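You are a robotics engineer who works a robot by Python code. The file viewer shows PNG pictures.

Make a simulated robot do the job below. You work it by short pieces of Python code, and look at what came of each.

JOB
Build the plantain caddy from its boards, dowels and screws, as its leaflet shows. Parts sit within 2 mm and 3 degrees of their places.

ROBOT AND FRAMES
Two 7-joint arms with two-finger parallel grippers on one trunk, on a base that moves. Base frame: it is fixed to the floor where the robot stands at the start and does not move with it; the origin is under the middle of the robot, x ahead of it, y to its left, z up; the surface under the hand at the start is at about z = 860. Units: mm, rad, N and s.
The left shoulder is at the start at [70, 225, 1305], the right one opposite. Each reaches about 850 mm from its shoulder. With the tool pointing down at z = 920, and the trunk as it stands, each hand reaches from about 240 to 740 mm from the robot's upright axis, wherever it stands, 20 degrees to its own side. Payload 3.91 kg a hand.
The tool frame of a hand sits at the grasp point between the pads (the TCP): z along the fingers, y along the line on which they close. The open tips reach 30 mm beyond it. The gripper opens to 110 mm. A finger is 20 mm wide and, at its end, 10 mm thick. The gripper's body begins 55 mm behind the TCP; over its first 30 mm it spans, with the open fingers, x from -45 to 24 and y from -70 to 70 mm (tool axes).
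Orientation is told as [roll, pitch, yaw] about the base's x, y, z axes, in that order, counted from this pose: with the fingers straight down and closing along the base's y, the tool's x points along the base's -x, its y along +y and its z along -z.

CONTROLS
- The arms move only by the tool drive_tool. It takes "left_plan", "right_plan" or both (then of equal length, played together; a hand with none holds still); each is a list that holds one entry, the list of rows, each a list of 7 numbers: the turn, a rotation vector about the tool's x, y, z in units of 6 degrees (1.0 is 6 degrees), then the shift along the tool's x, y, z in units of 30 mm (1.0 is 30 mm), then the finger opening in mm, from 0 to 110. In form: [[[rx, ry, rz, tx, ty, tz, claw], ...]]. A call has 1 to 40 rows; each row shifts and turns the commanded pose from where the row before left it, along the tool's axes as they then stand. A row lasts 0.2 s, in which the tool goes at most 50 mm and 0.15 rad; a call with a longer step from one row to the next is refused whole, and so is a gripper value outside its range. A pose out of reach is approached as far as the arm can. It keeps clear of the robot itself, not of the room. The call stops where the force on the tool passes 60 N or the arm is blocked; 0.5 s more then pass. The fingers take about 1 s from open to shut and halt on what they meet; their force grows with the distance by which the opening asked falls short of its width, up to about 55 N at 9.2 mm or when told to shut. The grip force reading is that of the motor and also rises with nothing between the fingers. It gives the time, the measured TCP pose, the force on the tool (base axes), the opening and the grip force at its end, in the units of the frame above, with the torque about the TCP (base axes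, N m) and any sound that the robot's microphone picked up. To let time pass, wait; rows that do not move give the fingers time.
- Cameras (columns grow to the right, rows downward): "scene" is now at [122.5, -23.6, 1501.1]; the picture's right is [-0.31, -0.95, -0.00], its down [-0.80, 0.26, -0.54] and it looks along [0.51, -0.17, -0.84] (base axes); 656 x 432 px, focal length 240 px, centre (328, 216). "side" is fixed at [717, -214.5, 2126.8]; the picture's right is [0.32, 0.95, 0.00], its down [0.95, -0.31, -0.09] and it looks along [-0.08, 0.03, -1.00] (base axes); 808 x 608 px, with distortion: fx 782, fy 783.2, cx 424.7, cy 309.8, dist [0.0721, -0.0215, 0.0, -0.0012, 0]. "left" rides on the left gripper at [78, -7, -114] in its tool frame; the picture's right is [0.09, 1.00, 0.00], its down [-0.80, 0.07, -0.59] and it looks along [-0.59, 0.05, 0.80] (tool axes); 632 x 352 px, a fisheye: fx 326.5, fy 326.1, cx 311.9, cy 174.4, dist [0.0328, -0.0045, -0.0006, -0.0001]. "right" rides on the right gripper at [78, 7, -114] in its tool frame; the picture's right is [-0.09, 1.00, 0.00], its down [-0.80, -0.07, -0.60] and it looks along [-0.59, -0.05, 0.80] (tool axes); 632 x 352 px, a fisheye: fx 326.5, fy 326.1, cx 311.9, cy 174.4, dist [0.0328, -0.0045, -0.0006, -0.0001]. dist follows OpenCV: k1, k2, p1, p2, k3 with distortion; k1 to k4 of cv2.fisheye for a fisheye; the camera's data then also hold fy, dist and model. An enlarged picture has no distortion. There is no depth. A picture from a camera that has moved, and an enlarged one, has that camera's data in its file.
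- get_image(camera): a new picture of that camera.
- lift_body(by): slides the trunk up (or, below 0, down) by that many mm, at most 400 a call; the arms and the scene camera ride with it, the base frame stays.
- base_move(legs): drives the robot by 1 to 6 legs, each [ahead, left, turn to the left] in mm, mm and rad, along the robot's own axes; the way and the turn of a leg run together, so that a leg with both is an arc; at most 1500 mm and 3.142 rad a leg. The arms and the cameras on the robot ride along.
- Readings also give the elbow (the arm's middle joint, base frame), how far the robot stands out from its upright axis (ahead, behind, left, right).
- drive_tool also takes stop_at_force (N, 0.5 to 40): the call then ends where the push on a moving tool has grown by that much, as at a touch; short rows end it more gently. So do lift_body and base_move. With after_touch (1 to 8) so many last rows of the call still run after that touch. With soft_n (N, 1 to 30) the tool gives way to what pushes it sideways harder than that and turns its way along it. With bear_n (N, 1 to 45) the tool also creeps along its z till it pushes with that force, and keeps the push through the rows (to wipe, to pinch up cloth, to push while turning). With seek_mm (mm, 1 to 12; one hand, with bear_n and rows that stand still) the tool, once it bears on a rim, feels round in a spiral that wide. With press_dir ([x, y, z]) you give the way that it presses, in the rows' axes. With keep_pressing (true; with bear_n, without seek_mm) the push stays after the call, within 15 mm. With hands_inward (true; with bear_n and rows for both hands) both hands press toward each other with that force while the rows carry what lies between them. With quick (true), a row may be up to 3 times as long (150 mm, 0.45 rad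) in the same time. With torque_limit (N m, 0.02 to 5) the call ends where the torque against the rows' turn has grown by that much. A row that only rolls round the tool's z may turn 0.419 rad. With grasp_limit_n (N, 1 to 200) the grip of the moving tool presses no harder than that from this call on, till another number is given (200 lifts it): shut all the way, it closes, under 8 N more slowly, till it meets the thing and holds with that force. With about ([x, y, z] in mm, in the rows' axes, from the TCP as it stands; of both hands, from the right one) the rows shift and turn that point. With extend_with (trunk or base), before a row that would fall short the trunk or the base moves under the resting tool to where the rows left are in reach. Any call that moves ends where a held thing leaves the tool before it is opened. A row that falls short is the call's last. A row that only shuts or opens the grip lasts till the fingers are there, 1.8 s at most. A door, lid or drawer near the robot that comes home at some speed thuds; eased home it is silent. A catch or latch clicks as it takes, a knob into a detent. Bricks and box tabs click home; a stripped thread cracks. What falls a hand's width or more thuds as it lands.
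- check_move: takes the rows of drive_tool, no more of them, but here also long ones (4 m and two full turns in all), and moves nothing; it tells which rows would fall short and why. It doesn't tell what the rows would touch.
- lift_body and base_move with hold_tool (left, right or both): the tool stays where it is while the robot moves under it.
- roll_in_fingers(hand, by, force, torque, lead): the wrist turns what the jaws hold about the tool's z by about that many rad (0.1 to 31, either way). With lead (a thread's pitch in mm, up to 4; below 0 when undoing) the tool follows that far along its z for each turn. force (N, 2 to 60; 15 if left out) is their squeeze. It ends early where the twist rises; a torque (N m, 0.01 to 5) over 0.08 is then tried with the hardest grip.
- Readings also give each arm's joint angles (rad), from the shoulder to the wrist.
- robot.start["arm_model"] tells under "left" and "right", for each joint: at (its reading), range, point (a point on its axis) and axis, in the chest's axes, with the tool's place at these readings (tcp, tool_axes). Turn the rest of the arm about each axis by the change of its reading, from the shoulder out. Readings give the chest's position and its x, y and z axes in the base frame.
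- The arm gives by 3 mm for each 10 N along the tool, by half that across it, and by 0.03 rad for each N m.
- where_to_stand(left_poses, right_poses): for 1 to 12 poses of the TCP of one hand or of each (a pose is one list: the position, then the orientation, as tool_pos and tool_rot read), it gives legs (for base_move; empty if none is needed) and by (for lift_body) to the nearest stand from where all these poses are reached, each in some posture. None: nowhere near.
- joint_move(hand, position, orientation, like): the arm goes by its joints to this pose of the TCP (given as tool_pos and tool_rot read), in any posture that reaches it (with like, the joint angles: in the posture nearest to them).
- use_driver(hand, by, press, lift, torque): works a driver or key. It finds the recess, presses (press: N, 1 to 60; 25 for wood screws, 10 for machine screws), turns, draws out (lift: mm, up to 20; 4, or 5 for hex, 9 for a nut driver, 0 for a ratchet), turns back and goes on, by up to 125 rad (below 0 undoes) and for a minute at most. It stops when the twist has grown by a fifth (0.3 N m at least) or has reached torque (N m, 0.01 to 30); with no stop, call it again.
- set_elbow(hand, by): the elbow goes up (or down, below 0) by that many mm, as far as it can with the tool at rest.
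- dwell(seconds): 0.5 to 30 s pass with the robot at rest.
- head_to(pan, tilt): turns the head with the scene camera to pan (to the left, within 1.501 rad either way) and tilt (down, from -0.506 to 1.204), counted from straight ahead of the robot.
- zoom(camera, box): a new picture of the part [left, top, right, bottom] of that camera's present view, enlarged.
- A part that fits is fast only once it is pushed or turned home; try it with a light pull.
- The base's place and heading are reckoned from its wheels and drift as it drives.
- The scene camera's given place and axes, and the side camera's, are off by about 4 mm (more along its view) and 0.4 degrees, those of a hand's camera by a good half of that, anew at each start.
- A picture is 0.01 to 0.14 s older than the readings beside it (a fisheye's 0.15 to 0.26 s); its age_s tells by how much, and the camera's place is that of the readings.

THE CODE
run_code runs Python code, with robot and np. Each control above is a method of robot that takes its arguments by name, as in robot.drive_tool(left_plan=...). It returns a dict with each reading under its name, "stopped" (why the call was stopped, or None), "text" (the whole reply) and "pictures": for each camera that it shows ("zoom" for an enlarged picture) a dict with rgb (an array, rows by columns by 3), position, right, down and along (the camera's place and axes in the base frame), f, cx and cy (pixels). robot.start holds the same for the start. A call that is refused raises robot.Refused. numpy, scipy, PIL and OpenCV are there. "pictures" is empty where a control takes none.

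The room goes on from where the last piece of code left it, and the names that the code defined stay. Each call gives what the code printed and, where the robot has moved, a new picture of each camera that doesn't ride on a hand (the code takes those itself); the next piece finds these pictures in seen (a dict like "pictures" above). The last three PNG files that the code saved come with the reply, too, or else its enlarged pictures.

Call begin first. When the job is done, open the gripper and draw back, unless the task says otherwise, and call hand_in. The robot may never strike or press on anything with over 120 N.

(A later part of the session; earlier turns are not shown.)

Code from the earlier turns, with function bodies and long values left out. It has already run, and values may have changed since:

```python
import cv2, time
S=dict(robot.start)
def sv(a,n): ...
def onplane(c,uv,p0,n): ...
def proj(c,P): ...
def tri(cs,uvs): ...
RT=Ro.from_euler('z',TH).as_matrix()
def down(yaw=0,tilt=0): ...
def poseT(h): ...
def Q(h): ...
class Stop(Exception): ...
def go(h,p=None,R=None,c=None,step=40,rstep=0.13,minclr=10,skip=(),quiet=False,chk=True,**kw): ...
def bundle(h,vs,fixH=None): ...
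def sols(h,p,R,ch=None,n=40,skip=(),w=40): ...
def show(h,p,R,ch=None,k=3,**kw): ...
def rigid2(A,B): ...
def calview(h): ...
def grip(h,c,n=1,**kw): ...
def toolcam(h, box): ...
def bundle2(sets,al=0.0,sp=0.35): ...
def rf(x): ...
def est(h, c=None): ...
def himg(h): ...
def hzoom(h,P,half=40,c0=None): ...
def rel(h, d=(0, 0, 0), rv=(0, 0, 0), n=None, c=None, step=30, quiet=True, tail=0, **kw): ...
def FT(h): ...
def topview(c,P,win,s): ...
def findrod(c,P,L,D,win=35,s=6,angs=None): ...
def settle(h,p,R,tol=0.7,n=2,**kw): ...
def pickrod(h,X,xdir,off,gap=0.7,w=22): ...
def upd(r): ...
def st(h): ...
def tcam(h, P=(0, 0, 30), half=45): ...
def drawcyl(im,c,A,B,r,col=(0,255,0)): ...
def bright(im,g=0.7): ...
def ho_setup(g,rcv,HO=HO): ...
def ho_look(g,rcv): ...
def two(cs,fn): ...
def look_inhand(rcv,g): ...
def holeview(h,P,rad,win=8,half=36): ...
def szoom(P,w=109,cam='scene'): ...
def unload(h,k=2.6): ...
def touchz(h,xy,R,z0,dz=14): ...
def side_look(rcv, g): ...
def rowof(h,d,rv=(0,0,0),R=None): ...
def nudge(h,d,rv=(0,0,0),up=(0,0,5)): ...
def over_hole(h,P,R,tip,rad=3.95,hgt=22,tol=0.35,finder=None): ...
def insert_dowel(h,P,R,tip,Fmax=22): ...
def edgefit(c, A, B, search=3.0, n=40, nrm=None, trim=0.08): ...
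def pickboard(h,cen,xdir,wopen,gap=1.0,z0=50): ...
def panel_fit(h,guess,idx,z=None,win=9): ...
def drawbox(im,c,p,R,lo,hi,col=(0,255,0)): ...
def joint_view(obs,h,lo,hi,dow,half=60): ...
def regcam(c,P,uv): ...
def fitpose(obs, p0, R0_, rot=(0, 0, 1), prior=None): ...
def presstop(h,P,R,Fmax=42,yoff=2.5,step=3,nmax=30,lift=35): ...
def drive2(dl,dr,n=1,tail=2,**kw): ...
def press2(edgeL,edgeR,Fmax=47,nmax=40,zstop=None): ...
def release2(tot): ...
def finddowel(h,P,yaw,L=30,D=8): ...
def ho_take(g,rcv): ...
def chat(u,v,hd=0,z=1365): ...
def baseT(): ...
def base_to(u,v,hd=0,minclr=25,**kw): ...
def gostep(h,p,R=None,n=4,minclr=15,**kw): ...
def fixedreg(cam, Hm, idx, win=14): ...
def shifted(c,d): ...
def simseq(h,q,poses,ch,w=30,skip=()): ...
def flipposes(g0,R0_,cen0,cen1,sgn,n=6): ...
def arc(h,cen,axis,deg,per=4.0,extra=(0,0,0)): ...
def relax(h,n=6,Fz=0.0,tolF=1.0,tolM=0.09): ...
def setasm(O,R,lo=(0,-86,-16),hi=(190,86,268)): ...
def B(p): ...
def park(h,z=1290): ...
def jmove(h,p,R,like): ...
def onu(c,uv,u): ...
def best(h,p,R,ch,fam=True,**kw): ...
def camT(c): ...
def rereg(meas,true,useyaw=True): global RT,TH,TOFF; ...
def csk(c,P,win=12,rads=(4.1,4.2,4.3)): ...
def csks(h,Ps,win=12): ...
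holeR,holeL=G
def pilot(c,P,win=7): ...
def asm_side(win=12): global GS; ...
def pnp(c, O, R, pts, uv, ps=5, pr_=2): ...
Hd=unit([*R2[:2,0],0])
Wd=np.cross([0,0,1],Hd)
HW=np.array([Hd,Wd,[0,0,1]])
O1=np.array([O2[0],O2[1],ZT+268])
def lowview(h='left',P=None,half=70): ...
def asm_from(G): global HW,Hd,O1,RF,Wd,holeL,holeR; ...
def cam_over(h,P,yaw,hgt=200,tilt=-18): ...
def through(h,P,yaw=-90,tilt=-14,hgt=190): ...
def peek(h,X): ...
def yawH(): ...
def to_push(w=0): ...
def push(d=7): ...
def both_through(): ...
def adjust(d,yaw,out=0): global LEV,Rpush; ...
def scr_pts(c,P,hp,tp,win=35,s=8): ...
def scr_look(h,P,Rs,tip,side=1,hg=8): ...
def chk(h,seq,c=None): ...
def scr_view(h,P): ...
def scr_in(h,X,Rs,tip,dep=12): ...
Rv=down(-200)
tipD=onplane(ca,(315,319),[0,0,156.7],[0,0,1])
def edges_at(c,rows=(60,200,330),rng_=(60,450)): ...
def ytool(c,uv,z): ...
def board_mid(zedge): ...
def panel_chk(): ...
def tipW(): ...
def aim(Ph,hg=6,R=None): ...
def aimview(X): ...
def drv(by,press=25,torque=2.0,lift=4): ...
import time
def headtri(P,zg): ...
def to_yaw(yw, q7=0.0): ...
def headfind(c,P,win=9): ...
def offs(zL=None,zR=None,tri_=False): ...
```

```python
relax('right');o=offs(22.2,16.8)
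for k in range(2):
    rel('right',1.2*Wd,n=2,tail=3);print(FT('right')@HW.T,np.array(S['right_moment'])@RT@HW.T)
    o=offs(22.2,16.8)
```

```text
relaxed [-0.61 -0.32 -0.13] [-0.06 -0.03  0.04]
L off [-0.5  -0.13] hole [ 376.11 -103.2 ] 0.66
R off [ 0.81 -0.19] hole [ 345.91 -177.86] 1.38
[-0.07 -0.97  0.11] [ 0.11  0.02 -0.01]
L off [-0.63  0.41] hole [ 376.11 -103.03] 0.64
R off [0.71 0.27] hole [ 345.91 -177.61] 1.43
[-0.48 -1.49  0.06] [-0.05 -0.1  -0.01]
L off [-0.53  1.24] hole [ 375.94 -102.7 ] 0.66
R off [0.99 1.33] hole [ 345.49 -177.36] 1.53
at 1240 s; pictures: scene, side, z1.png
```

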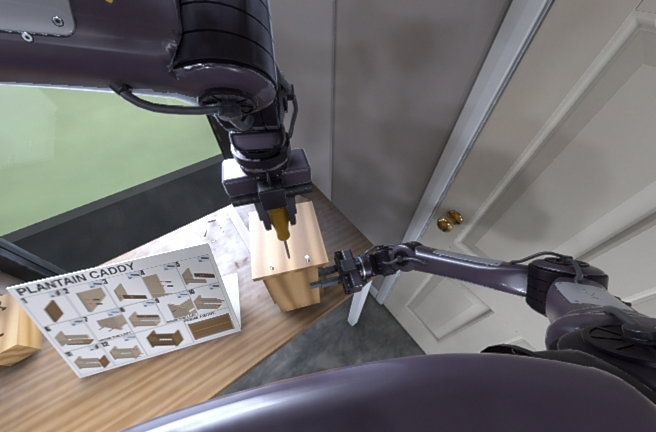

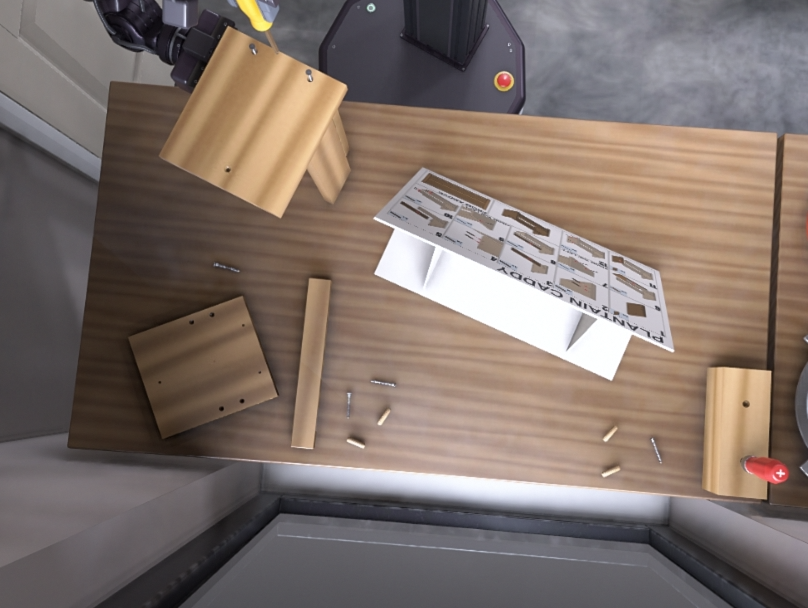

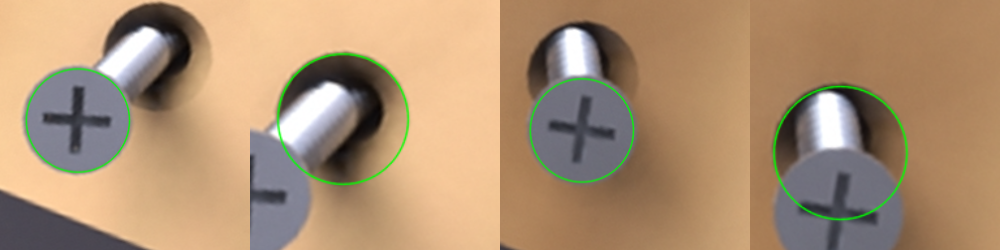

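```python
pR=est('right')[0];cen=O1+13*Hd
def board_adj(dH,dW,yaw):
    pR=est('right')[0];r=(pR-(O1+13*Hd))*[1,1,0]
    rel('right',dH*Hd+dW*Wd+np.cross([0,0,np.deg2rad(yaw)],r),[0,0,yaw],n=3,tail=3);print(FT('right')@HW.T,np.array(S['right_moment'])@RT@HW.T)
board_adj(-0.2,-1.3,-1.0);o=offs(22.2,16.8)
Xh_=aim(o['L'][0]);aimview(Xh_)
```

```text
[-0.05  0.12 -0.23] [-0.2  -0.11  0.04]
L off [0.15 0.85] hole [ 375.94 -102.45] 0.65
R off [1.01 0.82] hole [ 345.07 -176.95] 1.51
head [ 377.1   -99.99 1166.3 ] 0.75 move [ 3.65 12.15 -1.52]
tip-head [-1.85 -0.14  6.32]
at 1244 s; pictures: scene, side, z1.png
```

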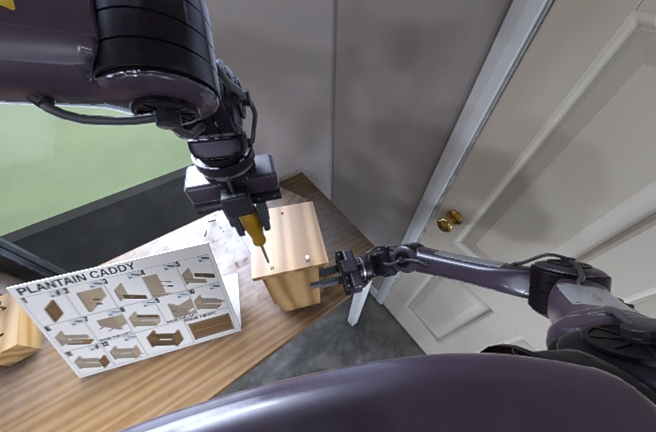

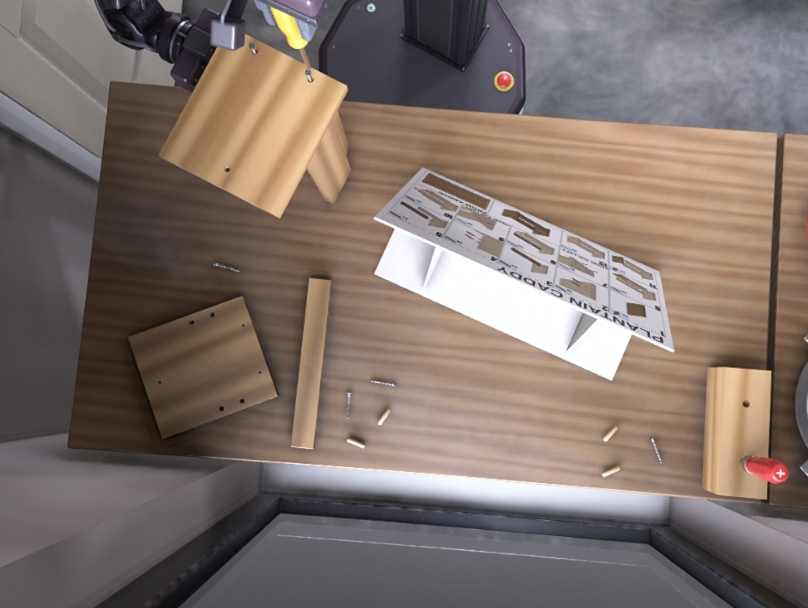

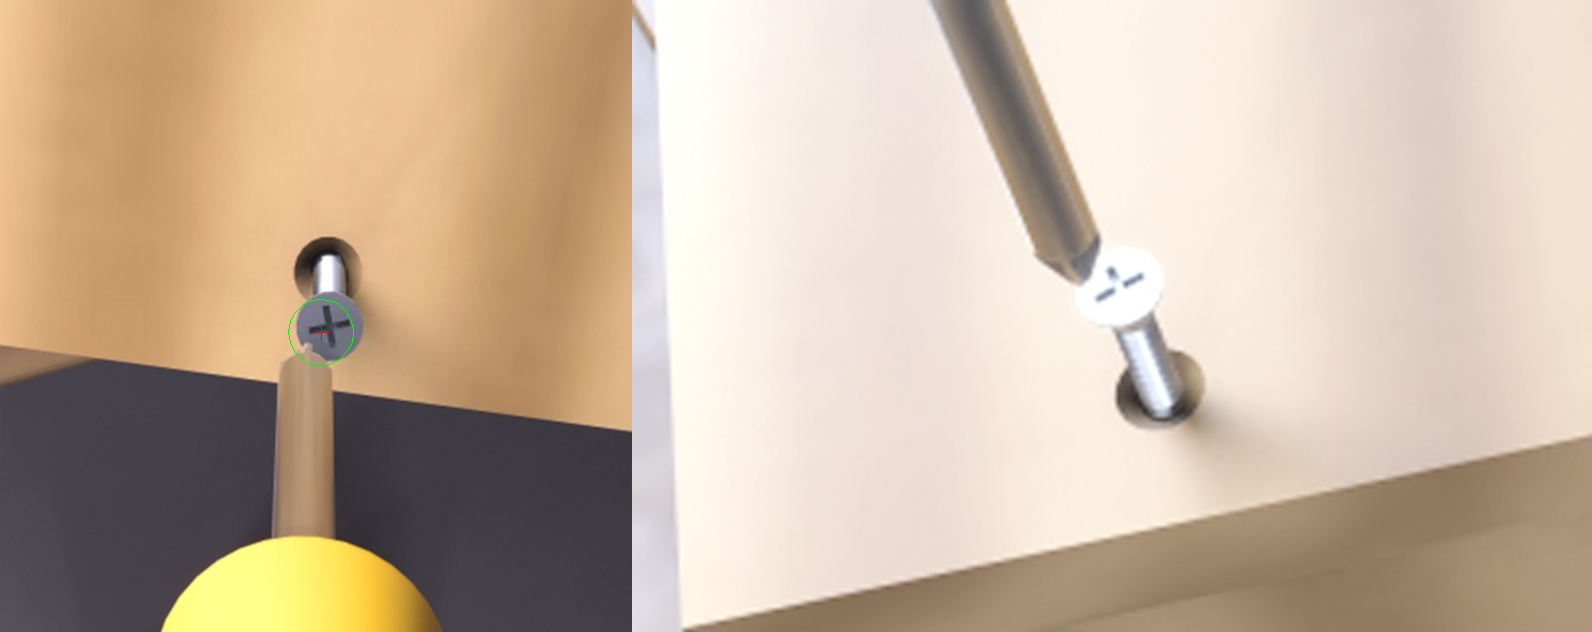

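```python
ca=tcam('left',tipD,8);im=ca['rgb'].copy();cv2.drawMarker(im,tuple(np.int32(proj(ca,tipD))),(255,0,0));print(proj(ca,tipD),proj(ca,tipD+[0,1,0]),proj(ca,tipD+[1,0,0]))
ca2=tcam('left',(0,0,-20),70);sv(np.hstack([im,ca2['rgb']]),'z1.png')
```

```text
[315.01 316.16] [323.72 317.01] [315.86 307.2 ]
at 1244 s; pictures: z1.png
```

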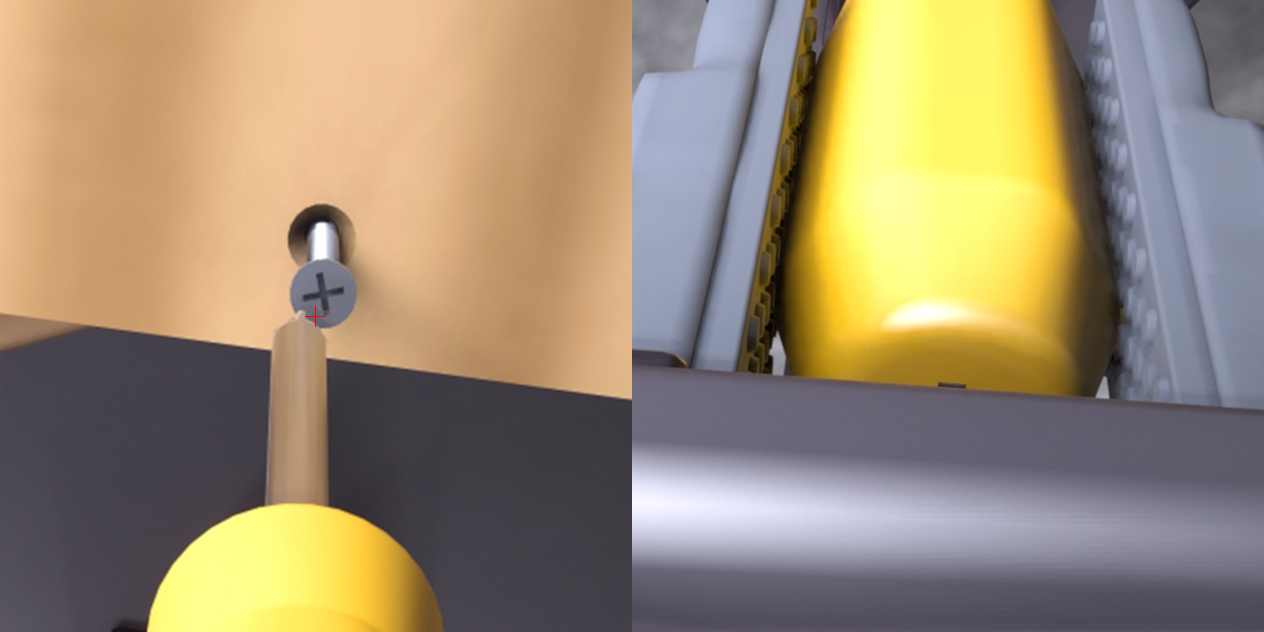

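```python
tipD=onplane(ca,(301.5,313),[0,0,156.7],[0,0,1]);print(tipD)
hT=onplane(ca,(323.5,294),[0,0,156.7+6.3],[0,0,1]);d=hT-tipD;d[2]=0;print(d)
rel('left',est('left')[1]@d,n=2,tail=3)
ca=tcam('left',tipD,8);im=ca['rgb'].copy();cv2.drawMarker(im,tuple(np.int32(proj(ca,tipD+[0,0,6]))),(255,0,0));sv(im,'z2.png')
t0=time.time();r=drv(125);print('wall',time.time()-t0)
cs=szoom(holeL+[0,0,15],40);sv(bright(cs['rgb']),'z1.png')
```

```text
[  0.13   0.38 156.7 ]
[0.57 2.51 0.  ]
  >> turned: 16.371
l p=[ 377.2  -99.8 1322.5] z=[-0.01  0.   -1.  ] x=[-0.99 -0.17  0.01] F=[-1.4  0.2 -0.1] M=[-0.04  0.01 -0.01] w=26.7 g=55.3 q=[ 2.75  0.25 -2.32  2.1  -0.68  0.82 -2.33] clr=(123, 'asm', 'fing')
r p=[ 338.4 -201.  1027.4] z=[ 0.37  0.93 -0.02] x=[ 0.   -0.02 -1.  ] F=[-1.3 -0.3 -0.4] M=[-0.04 -0.04  0.03] w=15.6 g=55.7 q=[ 0.56  0.82 -1.32  1.45 -0.37  0.94  0.43] clr=(-45, 'asm', 'fing')
tip [ 375.62  -98.98 1165.52]
wall 186.26151037216187
at 1307 s; pictures: scene, side, z2.png, z1.png
```

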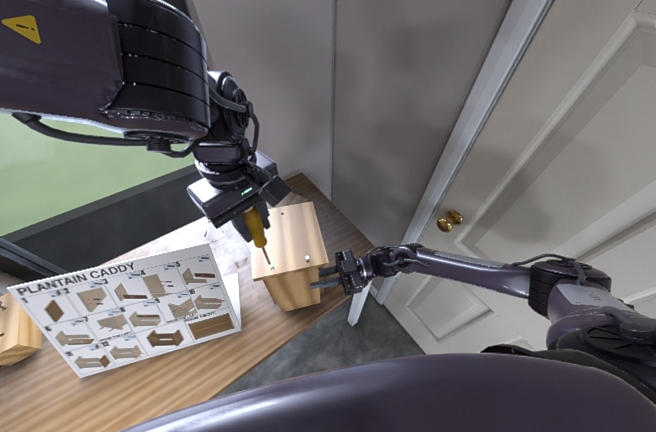

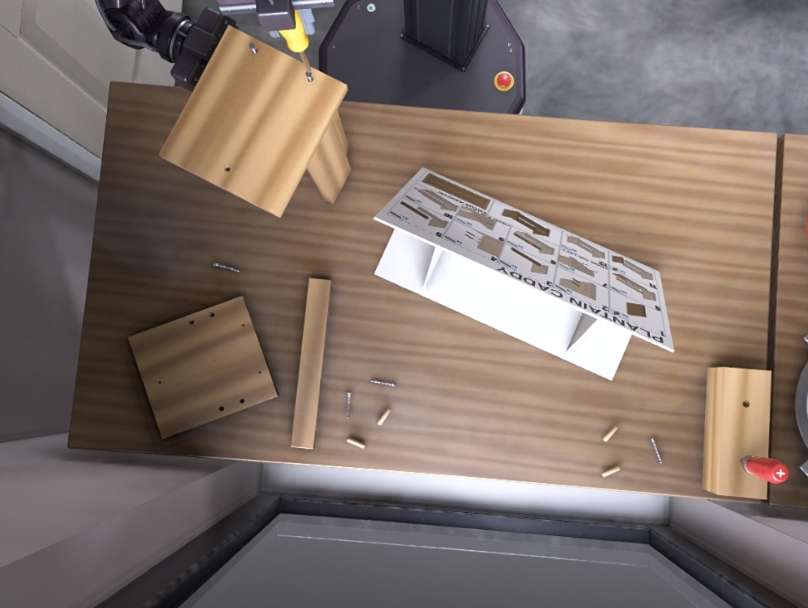

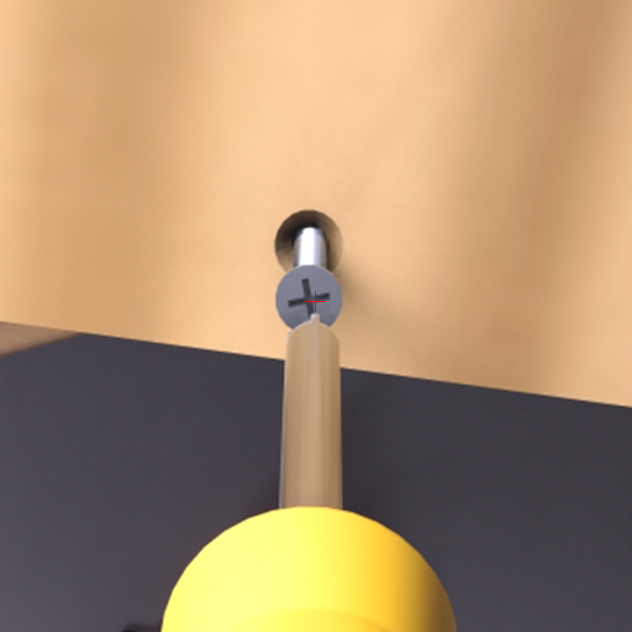

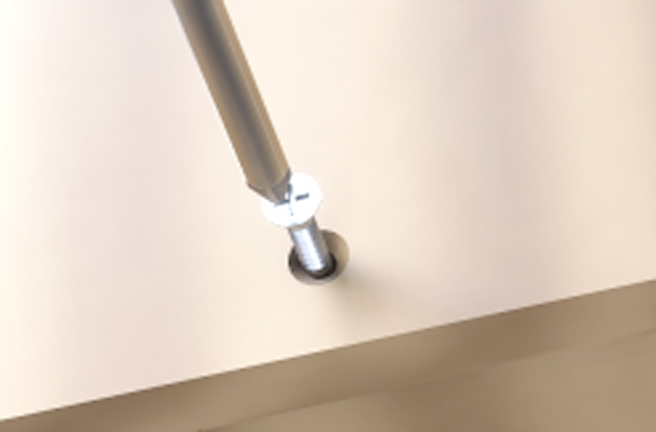

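```python
ca=tcam('left',tipD,8);im=ca['rgb'].copy();cv2.drawMarker(im,tuple(np.int32(proj(ca,tipD))),(255,0,0));print(proj(ca,tipD))
ca2=tcam('left',(0,0,0),80);sv(np.hstack([im,ca2['rgb']]),'z1.png')
```

```text
[315.07 316.17]
at 1307 s; pictures: z1.png
```

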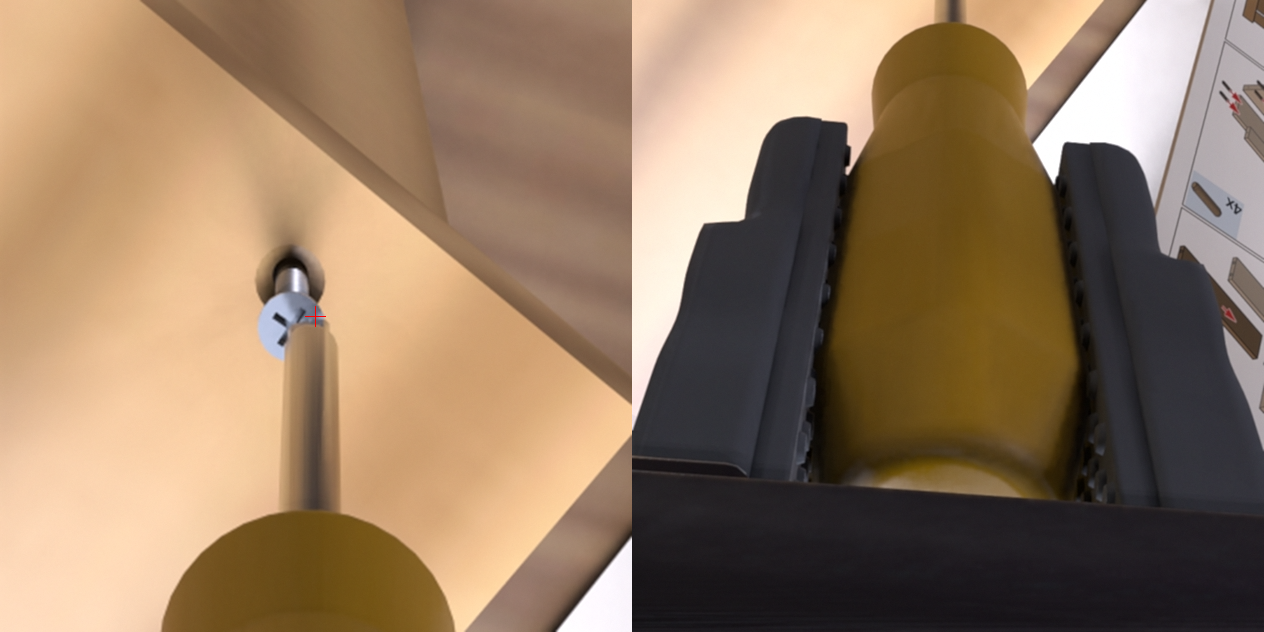

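```python
def headtri(P,zg,z0=1144.1,save=True):
    P=np.array([P[0],P[1],zg]);c=hzoom('left',P,15);X,s1,i1=headfind(c,P)
    cs=szoom(P,30);X2,s2,i2=headfind(cs,P)
    Ph=np.array([P[0],P[1],z0]);Y,_,sy,i3=csk(c,Ph,8);Y2,_,sy2,i4=csk(cs,Ph,8)
    cs2=dict(cs);cs2['position']=cs['position']+(Y-Y2)
    Z,e=tri([c,cs2],[proj(c,X),proj(cs,X2)]);print('head',Z,round(e[0],2),'rel hole',(Z-Y)@HW.T,round(s1,2),round(s2,2),'hole',Y[:2],(Y-Y2)[:2])
    if save: sv(np.hstack([cv2.resize(i,(200,200)) for i in(i1,i3,i2,i4)]),'z1.png')
    return Z,Y,c,(X,s1,e[0])
def aim2(P,zg,hg=6,z0=1144.1,yw=-200):
    R=down(yw);T=tipW()
    if T[2]<zg+10: rel('left',[0,0,zg+11-T[2]],n=2)
    to_yaw(yw)
    tgt=np.array([P[0],P[1],zg+hg+3])+R[:,1]*12
    T=tipW();zs=max(T[2],tgt[2])
    if np.linalg.norm((T-tgt)[:2])>25: zs=max(zs,z0+36);go('left',[T[0],T[1],zs]-R@tipD,R,quiet=True)
    go('left',[tgt[0],tgt[1],zs]-R@tipD,R,quiet=True);settle('left',tgt-R@tipD,R,tol=1.2)
    Z,Y,c,(X,s1,e)=headtri(P,zg,z0)
    if s1<0.4: raise Stop('head not found')
    if abs(Z[2]-zg)>3 or e>0.6: print('   tri doubtful, using guess');Z=X
    p,Re=c['tool'];rel('left',Z+[0,0,hg]-(p+Re@tipD),n=3,tail=3)
    for i in range(3):
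        c=hzoom('left',Z,12);X,sc,im=headfind(c,Z,6);p,Re=c['tool'];d=X-(p+Re@tipD);print('   err',d,round(sc,2))
        if np.hypot(*d[:2])<1.0 or i==2: break
        rel('left',[d[0],d[1],0],n=2,tail=3)
    T=p+Re@tipD;im=c['rgb'].copy();cv2.drawMarker(im,tuple(np.int32(proj(c,[T[0],T[1],Z[2]]))),(255,0,0),cv2.MARKER_CROSS,16);sv(im[166:466,166:466],'z2.png')
    if np.hypot(*d[:2])>1.7: raise Stop('aim failed')
    return Z,Y
Z,Y=aim2(holeL+[1,2,0],1161);zL=Z[2]
r=drv(125)
```

```text
head [ 373.62 -101.04 1151.43] 1.41 rel hole [-2.28 -0.78  7.33] 0.81 0.42 hole [ 376.03 -101.11] [-3.17  1.  ]
   tri doubtful, using guess
   err [-0.54 -1.68 -7.12] 0.7
   err [ 0.74 -0.48 -6.48] 0.77
  >> turned: 16.179
l p=[ 376.1  -99.8 1316.9] z=[-0.  0. -1.] x=[-0.98 -0.22  0.  ] F=[-0.6  1.2 -1. ] M=[-0.02  0.01  0.  ] w=26.7 g=55.1 q=[ 2.69  0.28 -2.26  2.09 -0.77  0.79 -2.31] clr=(119, 'asm', 'fing')
r p=[ 338.8 -201.2 1027.4] z=[ 0.37  0.93 -0.02] x=[-0.   -0.02 -1.  ] F=[-0.6 -0.3 -0.5] M=[0.01 0.01 0.01] w=15.6 g=55.4 q=[ 0.56  0.82 -1.32  1.46 -0.38  0.93  0.43] clr=(-47, 'asm', 'fing')
tip [ 375.17  -99.57 1159.52]
at 1368 s; pictures: scene, side, z1.png, z2.png
```

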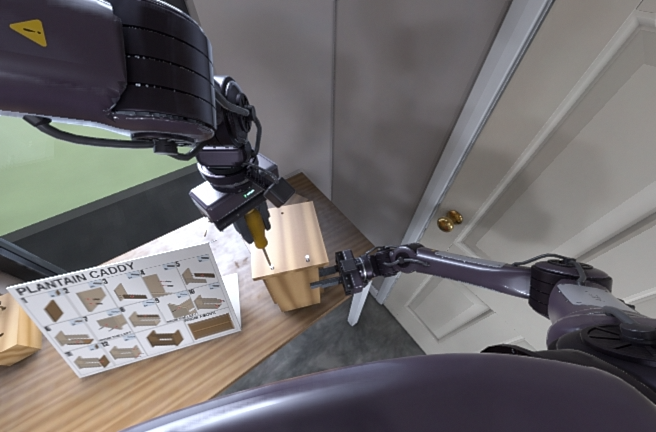

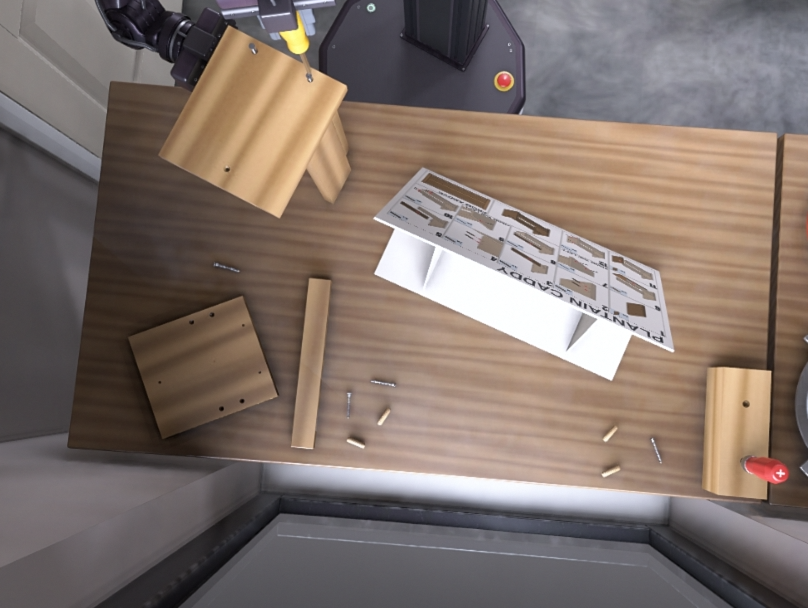

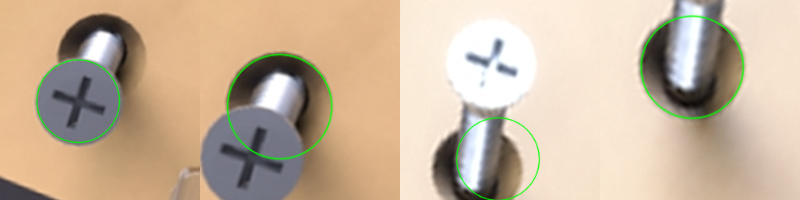

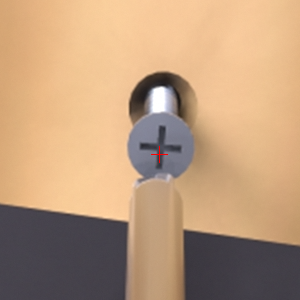

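```python
def aim2(P,zg,hg=6,z0=1144.1,yw=-200):
    R=down(yw);T=tipW()
    if T[2]<zg+10: rel('left',[0,0,zg+11-T[2]],n=2)
    tgt=np.array([P[0],P[1],zg+hg+3])+R[:,1]*11
    T=tipW();zs=max(T[2],tgt[2])
    far=np.linalg.norm((T-tgt)[:2])>25
    if far: zs=max(zs,z0+36);rel('left',[0,0,zs-T[2]],n=2)
    to_yaw(yw)
    go('left',[tgt[0],tgt[1],zs]-R@tipD,R,quiet=True);settle('left',tgt-R@tipD,R,tol=1.2)
    Ph=np.array([P[0],P[1],zg]);c=hzoom('left',Ph,15);Z,s1,i1=headfind(c,Ph);Y,_,sy,i3=csk(c,[P[0],P[1],z0],8)
    print('head',Z,round(s1,2),'rel hole',(Z-Y)@HW.T)
    if s1<0.35: sv(i1,'z1.png');raise Stop('head not found')
    p,Re=c['tool'];rel('left',Z+[0,0,hg]-(p+Re@tipD),n=3,tail=3)
    for i in range(4):
        c=hzoom('left',Z,12);X,sc,im=headfind(c,Z,6);p,Re=c['tool'];d=X-(p+Re@tipD);print('   err',d,round(sc,2))
        if np.hypot(*d[:2])<1.0 or i==3: break
        rel('left',[d[0]*.85,d[1]*.85,0],n=2,tail=3)
    T=p+Re@tipD;im=c['rgb'].copy();cv2.drawMarker(im,tuple(np.int32(proj(c,[T[0],T[1],Z[2]]))),(255,0,0),cv2.MARKER_CROSS,16)
    AIMS.append(np.hstack([cv2.resize(i1,(300,300)),cv2.resize(i3,(300,300)),im[166:466,166:466]]));sv(np.vstack(AIMS[-3:]),'z2.png')
    if np.hypot(*d[:2])>1.7: raise Stop('aim failed')
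    return Z,Y
AIMS=[];ZH={'L':tipW()[2]-4.1,'R':1160.9};PHD={'L':np.array([375.8,-100.5]),'R':np.array([346.2,-176.5])}
def cycle(k,by=125,**kw):
    Z,Y=aim2(PHD[k],ZH[k],**kw);PHD[k]=Z[:2];r=drv(by);ZH[k]=tipW()[2]-4.1;print(k,'head now',round(ZH[k],1));return r
cycle('L');cycle('R')
```

```text
head [ 377.3  -101.64 1155.42] 0.89 rel hole [ 3.13 -0.04 11.32]
   err [ 1.03  0.44 -4.81] 0.81
   err [-0.54 -0.08 -5.95] 0.62
  >> turned: 16.179
l p=[ 375.5  -98.8 1311.3] z=[-0.    0.01 -1.  ] x=[-0.98 -0.2   0.  ] F=[ 0.8  0.1 -1.1] M=[0.01 0.   0.  ] w=26.7 g=55.0 q=[ 2.71  0.26 -2.29  2.1  -0.73  0.79 -2.31] clr=(113, 'asm', 'fing')
r p=[ 338.6 -201.  1027.4] z=[ 0.37  0.93 -0.02] x=[ 0.   -0.02 -1.  ] F=[-0.  -0.2 -0.1] M=[-0.02 -0.04  0.02] w=15.6 g=55.3 q=[ 0.56  0.82 -1.32  1.46 -0.38  0.93  0.43] clr=(-46, 'asm', 'fing')
tip [ 375.83  -97.32 1153.96]
L head now 1149.9
head [ 345.91 -176.64 1160.9 ] 1.58 rel hole [ 0.86 -0.01 16.8 ]
   err [ 0.61  0.27 -6.58] 0.8
  >> turned: 16.703
l p=[ 344.  -173.5 1314. ] z=[ 0.01  0.   -1.  ] x=[-0.98  0.19 -0.01] F=[-0.4 -1.2 -0.5] M=[ 0.02 -0.    0.01] w=26.7 g=54.9 q=[ 2.76 -0.01 -2.29  1.95 -0.45  0.87 -2.45] clr=(115, 'asm', 'fing')
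r p=[ 338.5 -201.4 1027.6] z=[ 0.37  0.93 -0.02] x=[-0.   -0.02 -1.  ] F=[-0.5  0.1  0.1] M=[-0.12  0.03 -0.01] w=15.6 g=54.6 q=[ 0.56  0.83 -1.32  1.47 -0.38  0.93  0.44] clr=(-44, 'asm', 'fing')
tip [ 345.86 -173.48 1157.05]
R head now 1153.0
at 1500 s; pictures: scene, side, z2.png
```

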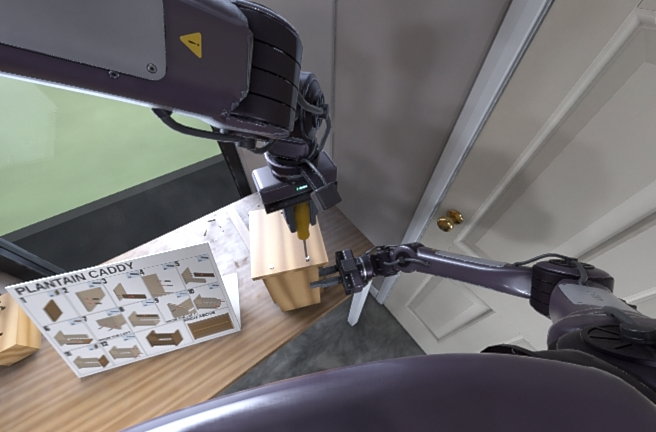

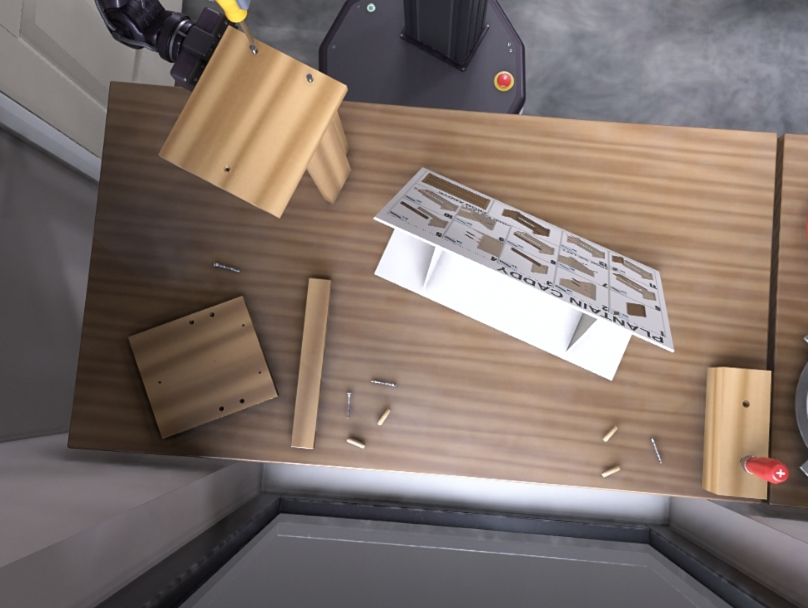

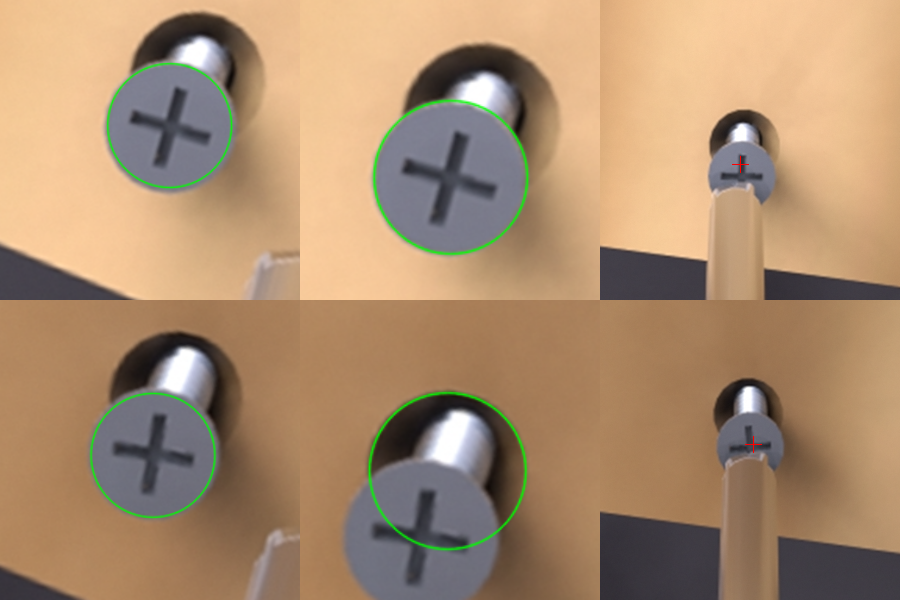

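```python
ZH['R']=1154.8
cycle('R',by=12)
rel('left',[0,0,25],n=2);to_yaw(-200)
go('left',O1+13*Hd+[0,0,16+30]-Rv@tipD-60*Hd,Rv,quiet=True)
c0=himg('left');ims=[]
for k in 'LR':
    P=np.r_[PHD[k],1144.1];c=hzoom('left',P,10,c0);im=topview(c,P,9,22)[0];ims.append(im);print((c['position']-P)@HW.T)
cs=szoom(O1+13*Hd+[0,0,16],75);sv(bright(cs['rgb']),'z3.png')
sv(np.hstack(ims),'z1.png')
```

```text
head [ 345.77 -175.29 1154.8 ] 1.63 rel hole [ 2.76 -0.18 10.7 ]
   err [ 0.68 -1.13 -6.5 ] 1.17
   err [ 0.55  0.05 -7.31] 1.12
  >> turned: 11.973
l p=[ 347.1 -173.9 1307.4] z=[-0.   -0.01 -1.  ] x=[-0.87 -0.49  0.  ] F=[ 1.  -2.3 -0.4] M=[-0.22 -0.07  0.01] w=26.7 g=55.4 q=[ 2.69  0.03 -2.25  1.95 -0.55  0.83 -1.79] clr=(109, 'asm', 'fing')
r p=[ 337.5 -200.3 1028.6] z=[ 0.37  0.93 -0.02] x=[ 0.   -0.03 -1.  ] F=[-1.1  1.8  0.5] M=[-0.14 -0.14 -0.02] w=15.6 g=55.0 q=[ 0.56  0.83 -1.32  1.47 -0.38  0.92  0.43] clr=(-46, 'asm', 'fing')
tip [ 346.72 -174.22 1150.59]
R head now 1146.5
[ 16.97 -34.11 304.33]
[ 20.42  45.92 304.33]
at 1559 s; pictures: scene, side, z2.png, z3.png, z1.png
```

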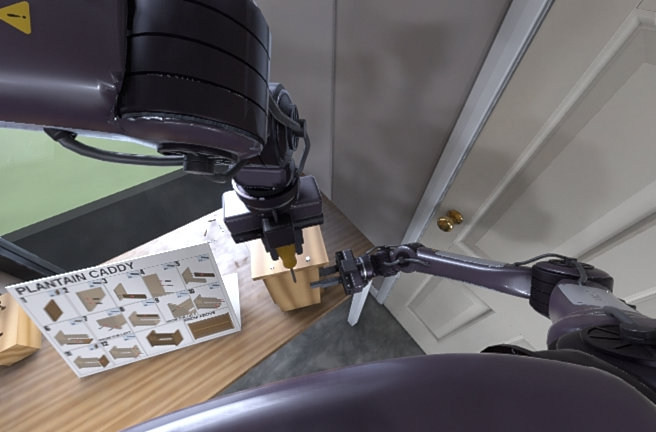

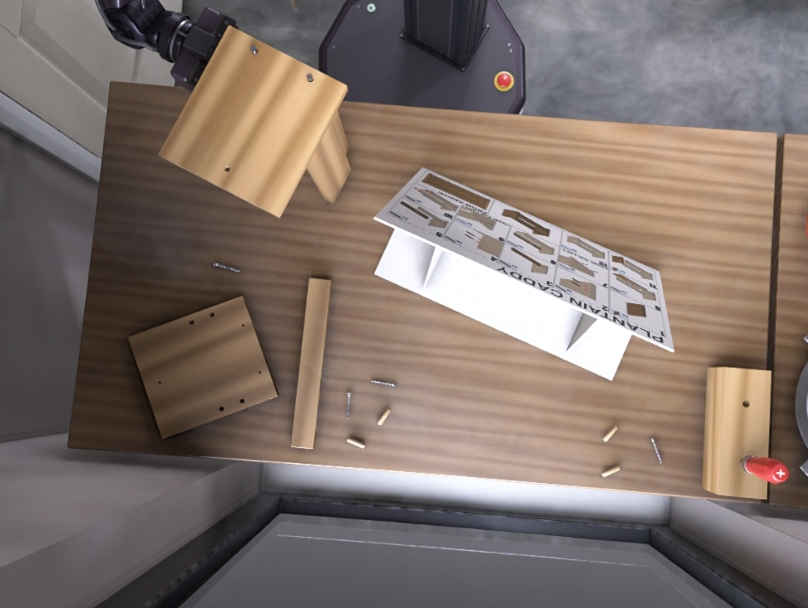

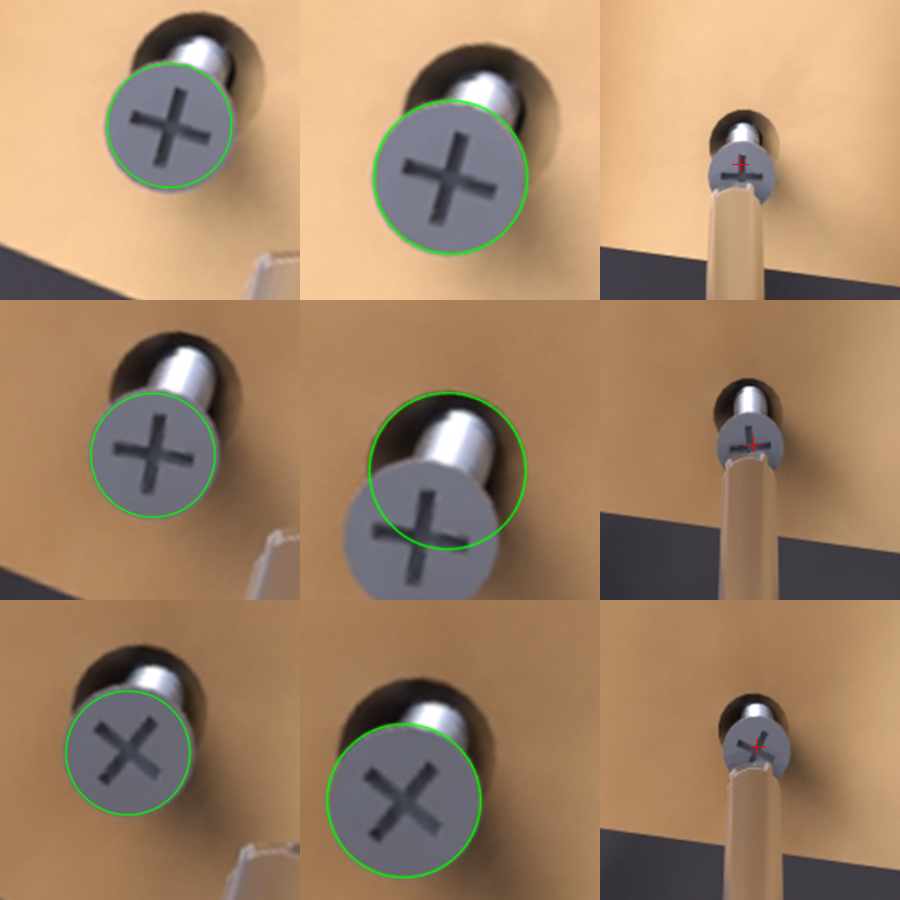

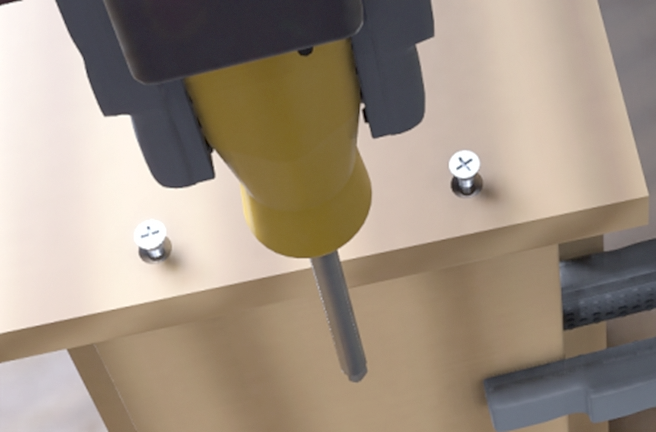

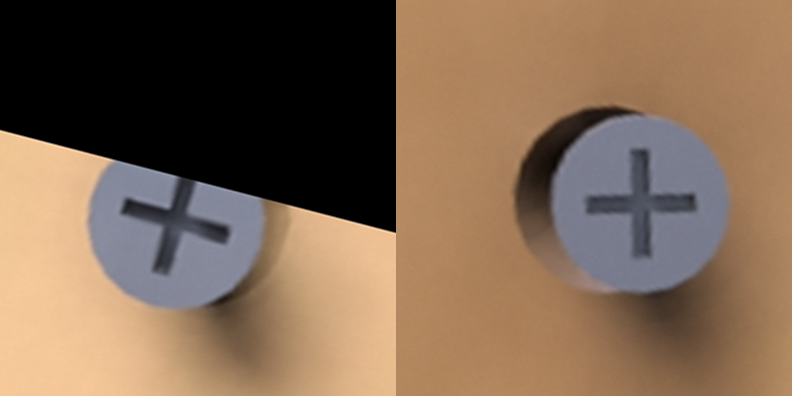

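```python
board_adj(0,0.2,-1.0);relax('right')
def topheads(Ps,z0=1144.1):
    c0=himg('left');ims=[]
    for P in Ps:
        P=np.r_[P[:2],z0];c=hzoom('left',P,10,c0);im=topview(c,P,9,22)[0].copy();ims.append(im);print((c['position']-P)@HW.T)
    sv(np.hstack(ims),'z1.png')
rel('left',22*Hd,n=2,tail=2);topheads([PHD['L'],PHD['R']])
```

```text
[-1.11 -0.33 -0.08] [-0.03  0.06  0.14]
relaxed [-0.84  0.29 -0.33] [-0.    0.03  0.07]
[ 40.09 -34.51 305.81]
[ 43.54  45.53 305.81]
at 1563 s; pictures: scene, side, z1.png
```

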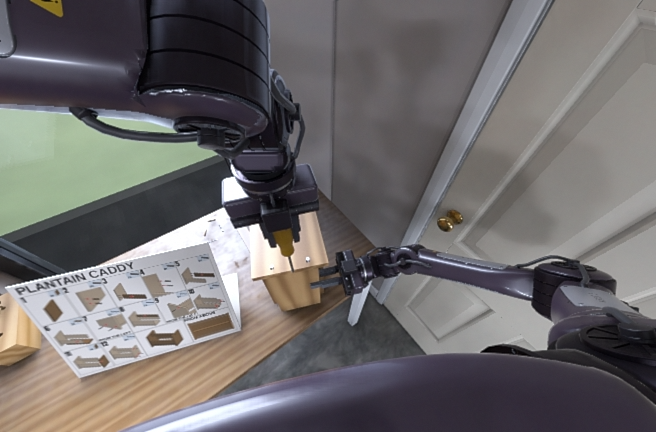

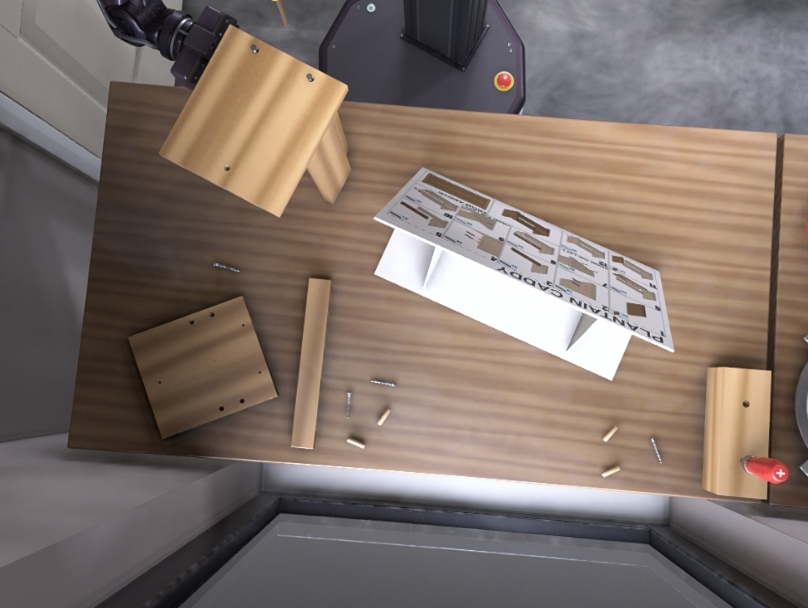

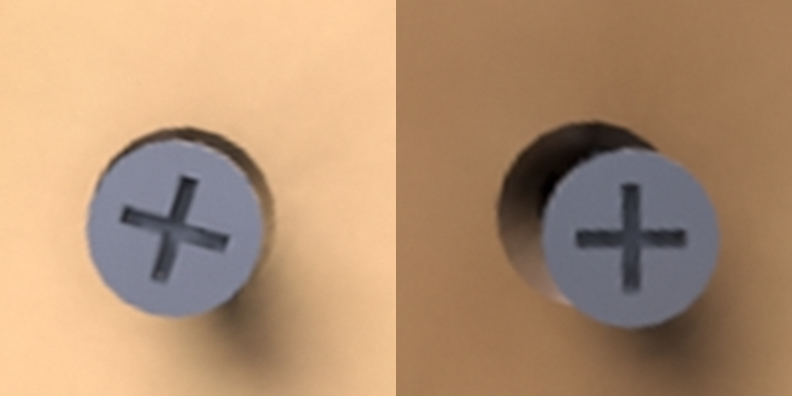

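```python
ZH['L']=1149.3;ZH['R']=1150.5
r=cycle('L');print(r['text'].split('\n')[-3:])
rel('left',[0,0,25],n=2);to_yaw(-200)
go('left',O1+13*Hd+[0,0,16+30]-Rv@tipD-35*Hd,Rv,quiet=True);topheads([PHD['L'],PHD['R']])
cs=szoom(np.r_[PHD['L'],1144],30);sv(bright(cs['rgb']),'z3.png')
```

```text
head [ 375.73 -101.36 1149.3 ] 1.16 rel hole [ 1.54 -0.27  5.2 ]
   err [ 1.2   0.45 -6.07] 1.09
   err [-0.33  0.51 -6.42] 0.93
  >> turned: 16.162
l p=[ 376.7 -100.5 1303.4] z=[ 0.01  0.01 -1.  ] x=[-0.97 -0.23 -0.01] F=[-0.5 -0.1 -0.7] M=[ 0.02  0.02 -0.03] w=26.7 g=55.0 q=[ 2.69  0.26 -2.28  2.11 -0.75  0.75 -2.28] clr=(105, 'asm', 'fing')
r p=[ 337.3 -200.6 1028.7] z=[ 0.38  0.92 -0.02] x=[-0.   -0.03 -1.  ] F=[-0.5  0.4  0.2] M=[-0.07 -0.01  0.05] w=15.6 g=55.2 q=[ 0.55  0.83 -1.31  1.48 -0.36  0.91  0.44] clr=(-45, 'asm', 'fing')
tip [ 378.07  -99.25 1146.63]
L head now 1142.5
['chest axes: [[0.6798, -0.7334, -0.0035], [0.7334, 0.6798, 0.0009], [0.0017, -0.0032, 1.0]]', 'head pan, tilt: [-0.199, 0.902]', 'turned: 16.162']
[ 43.64 -35.89 304.61]
[ 45.52  43.86 304.61]
at 1636 s; pictures: scene, side, z2.png, z1.png, z3.png
```

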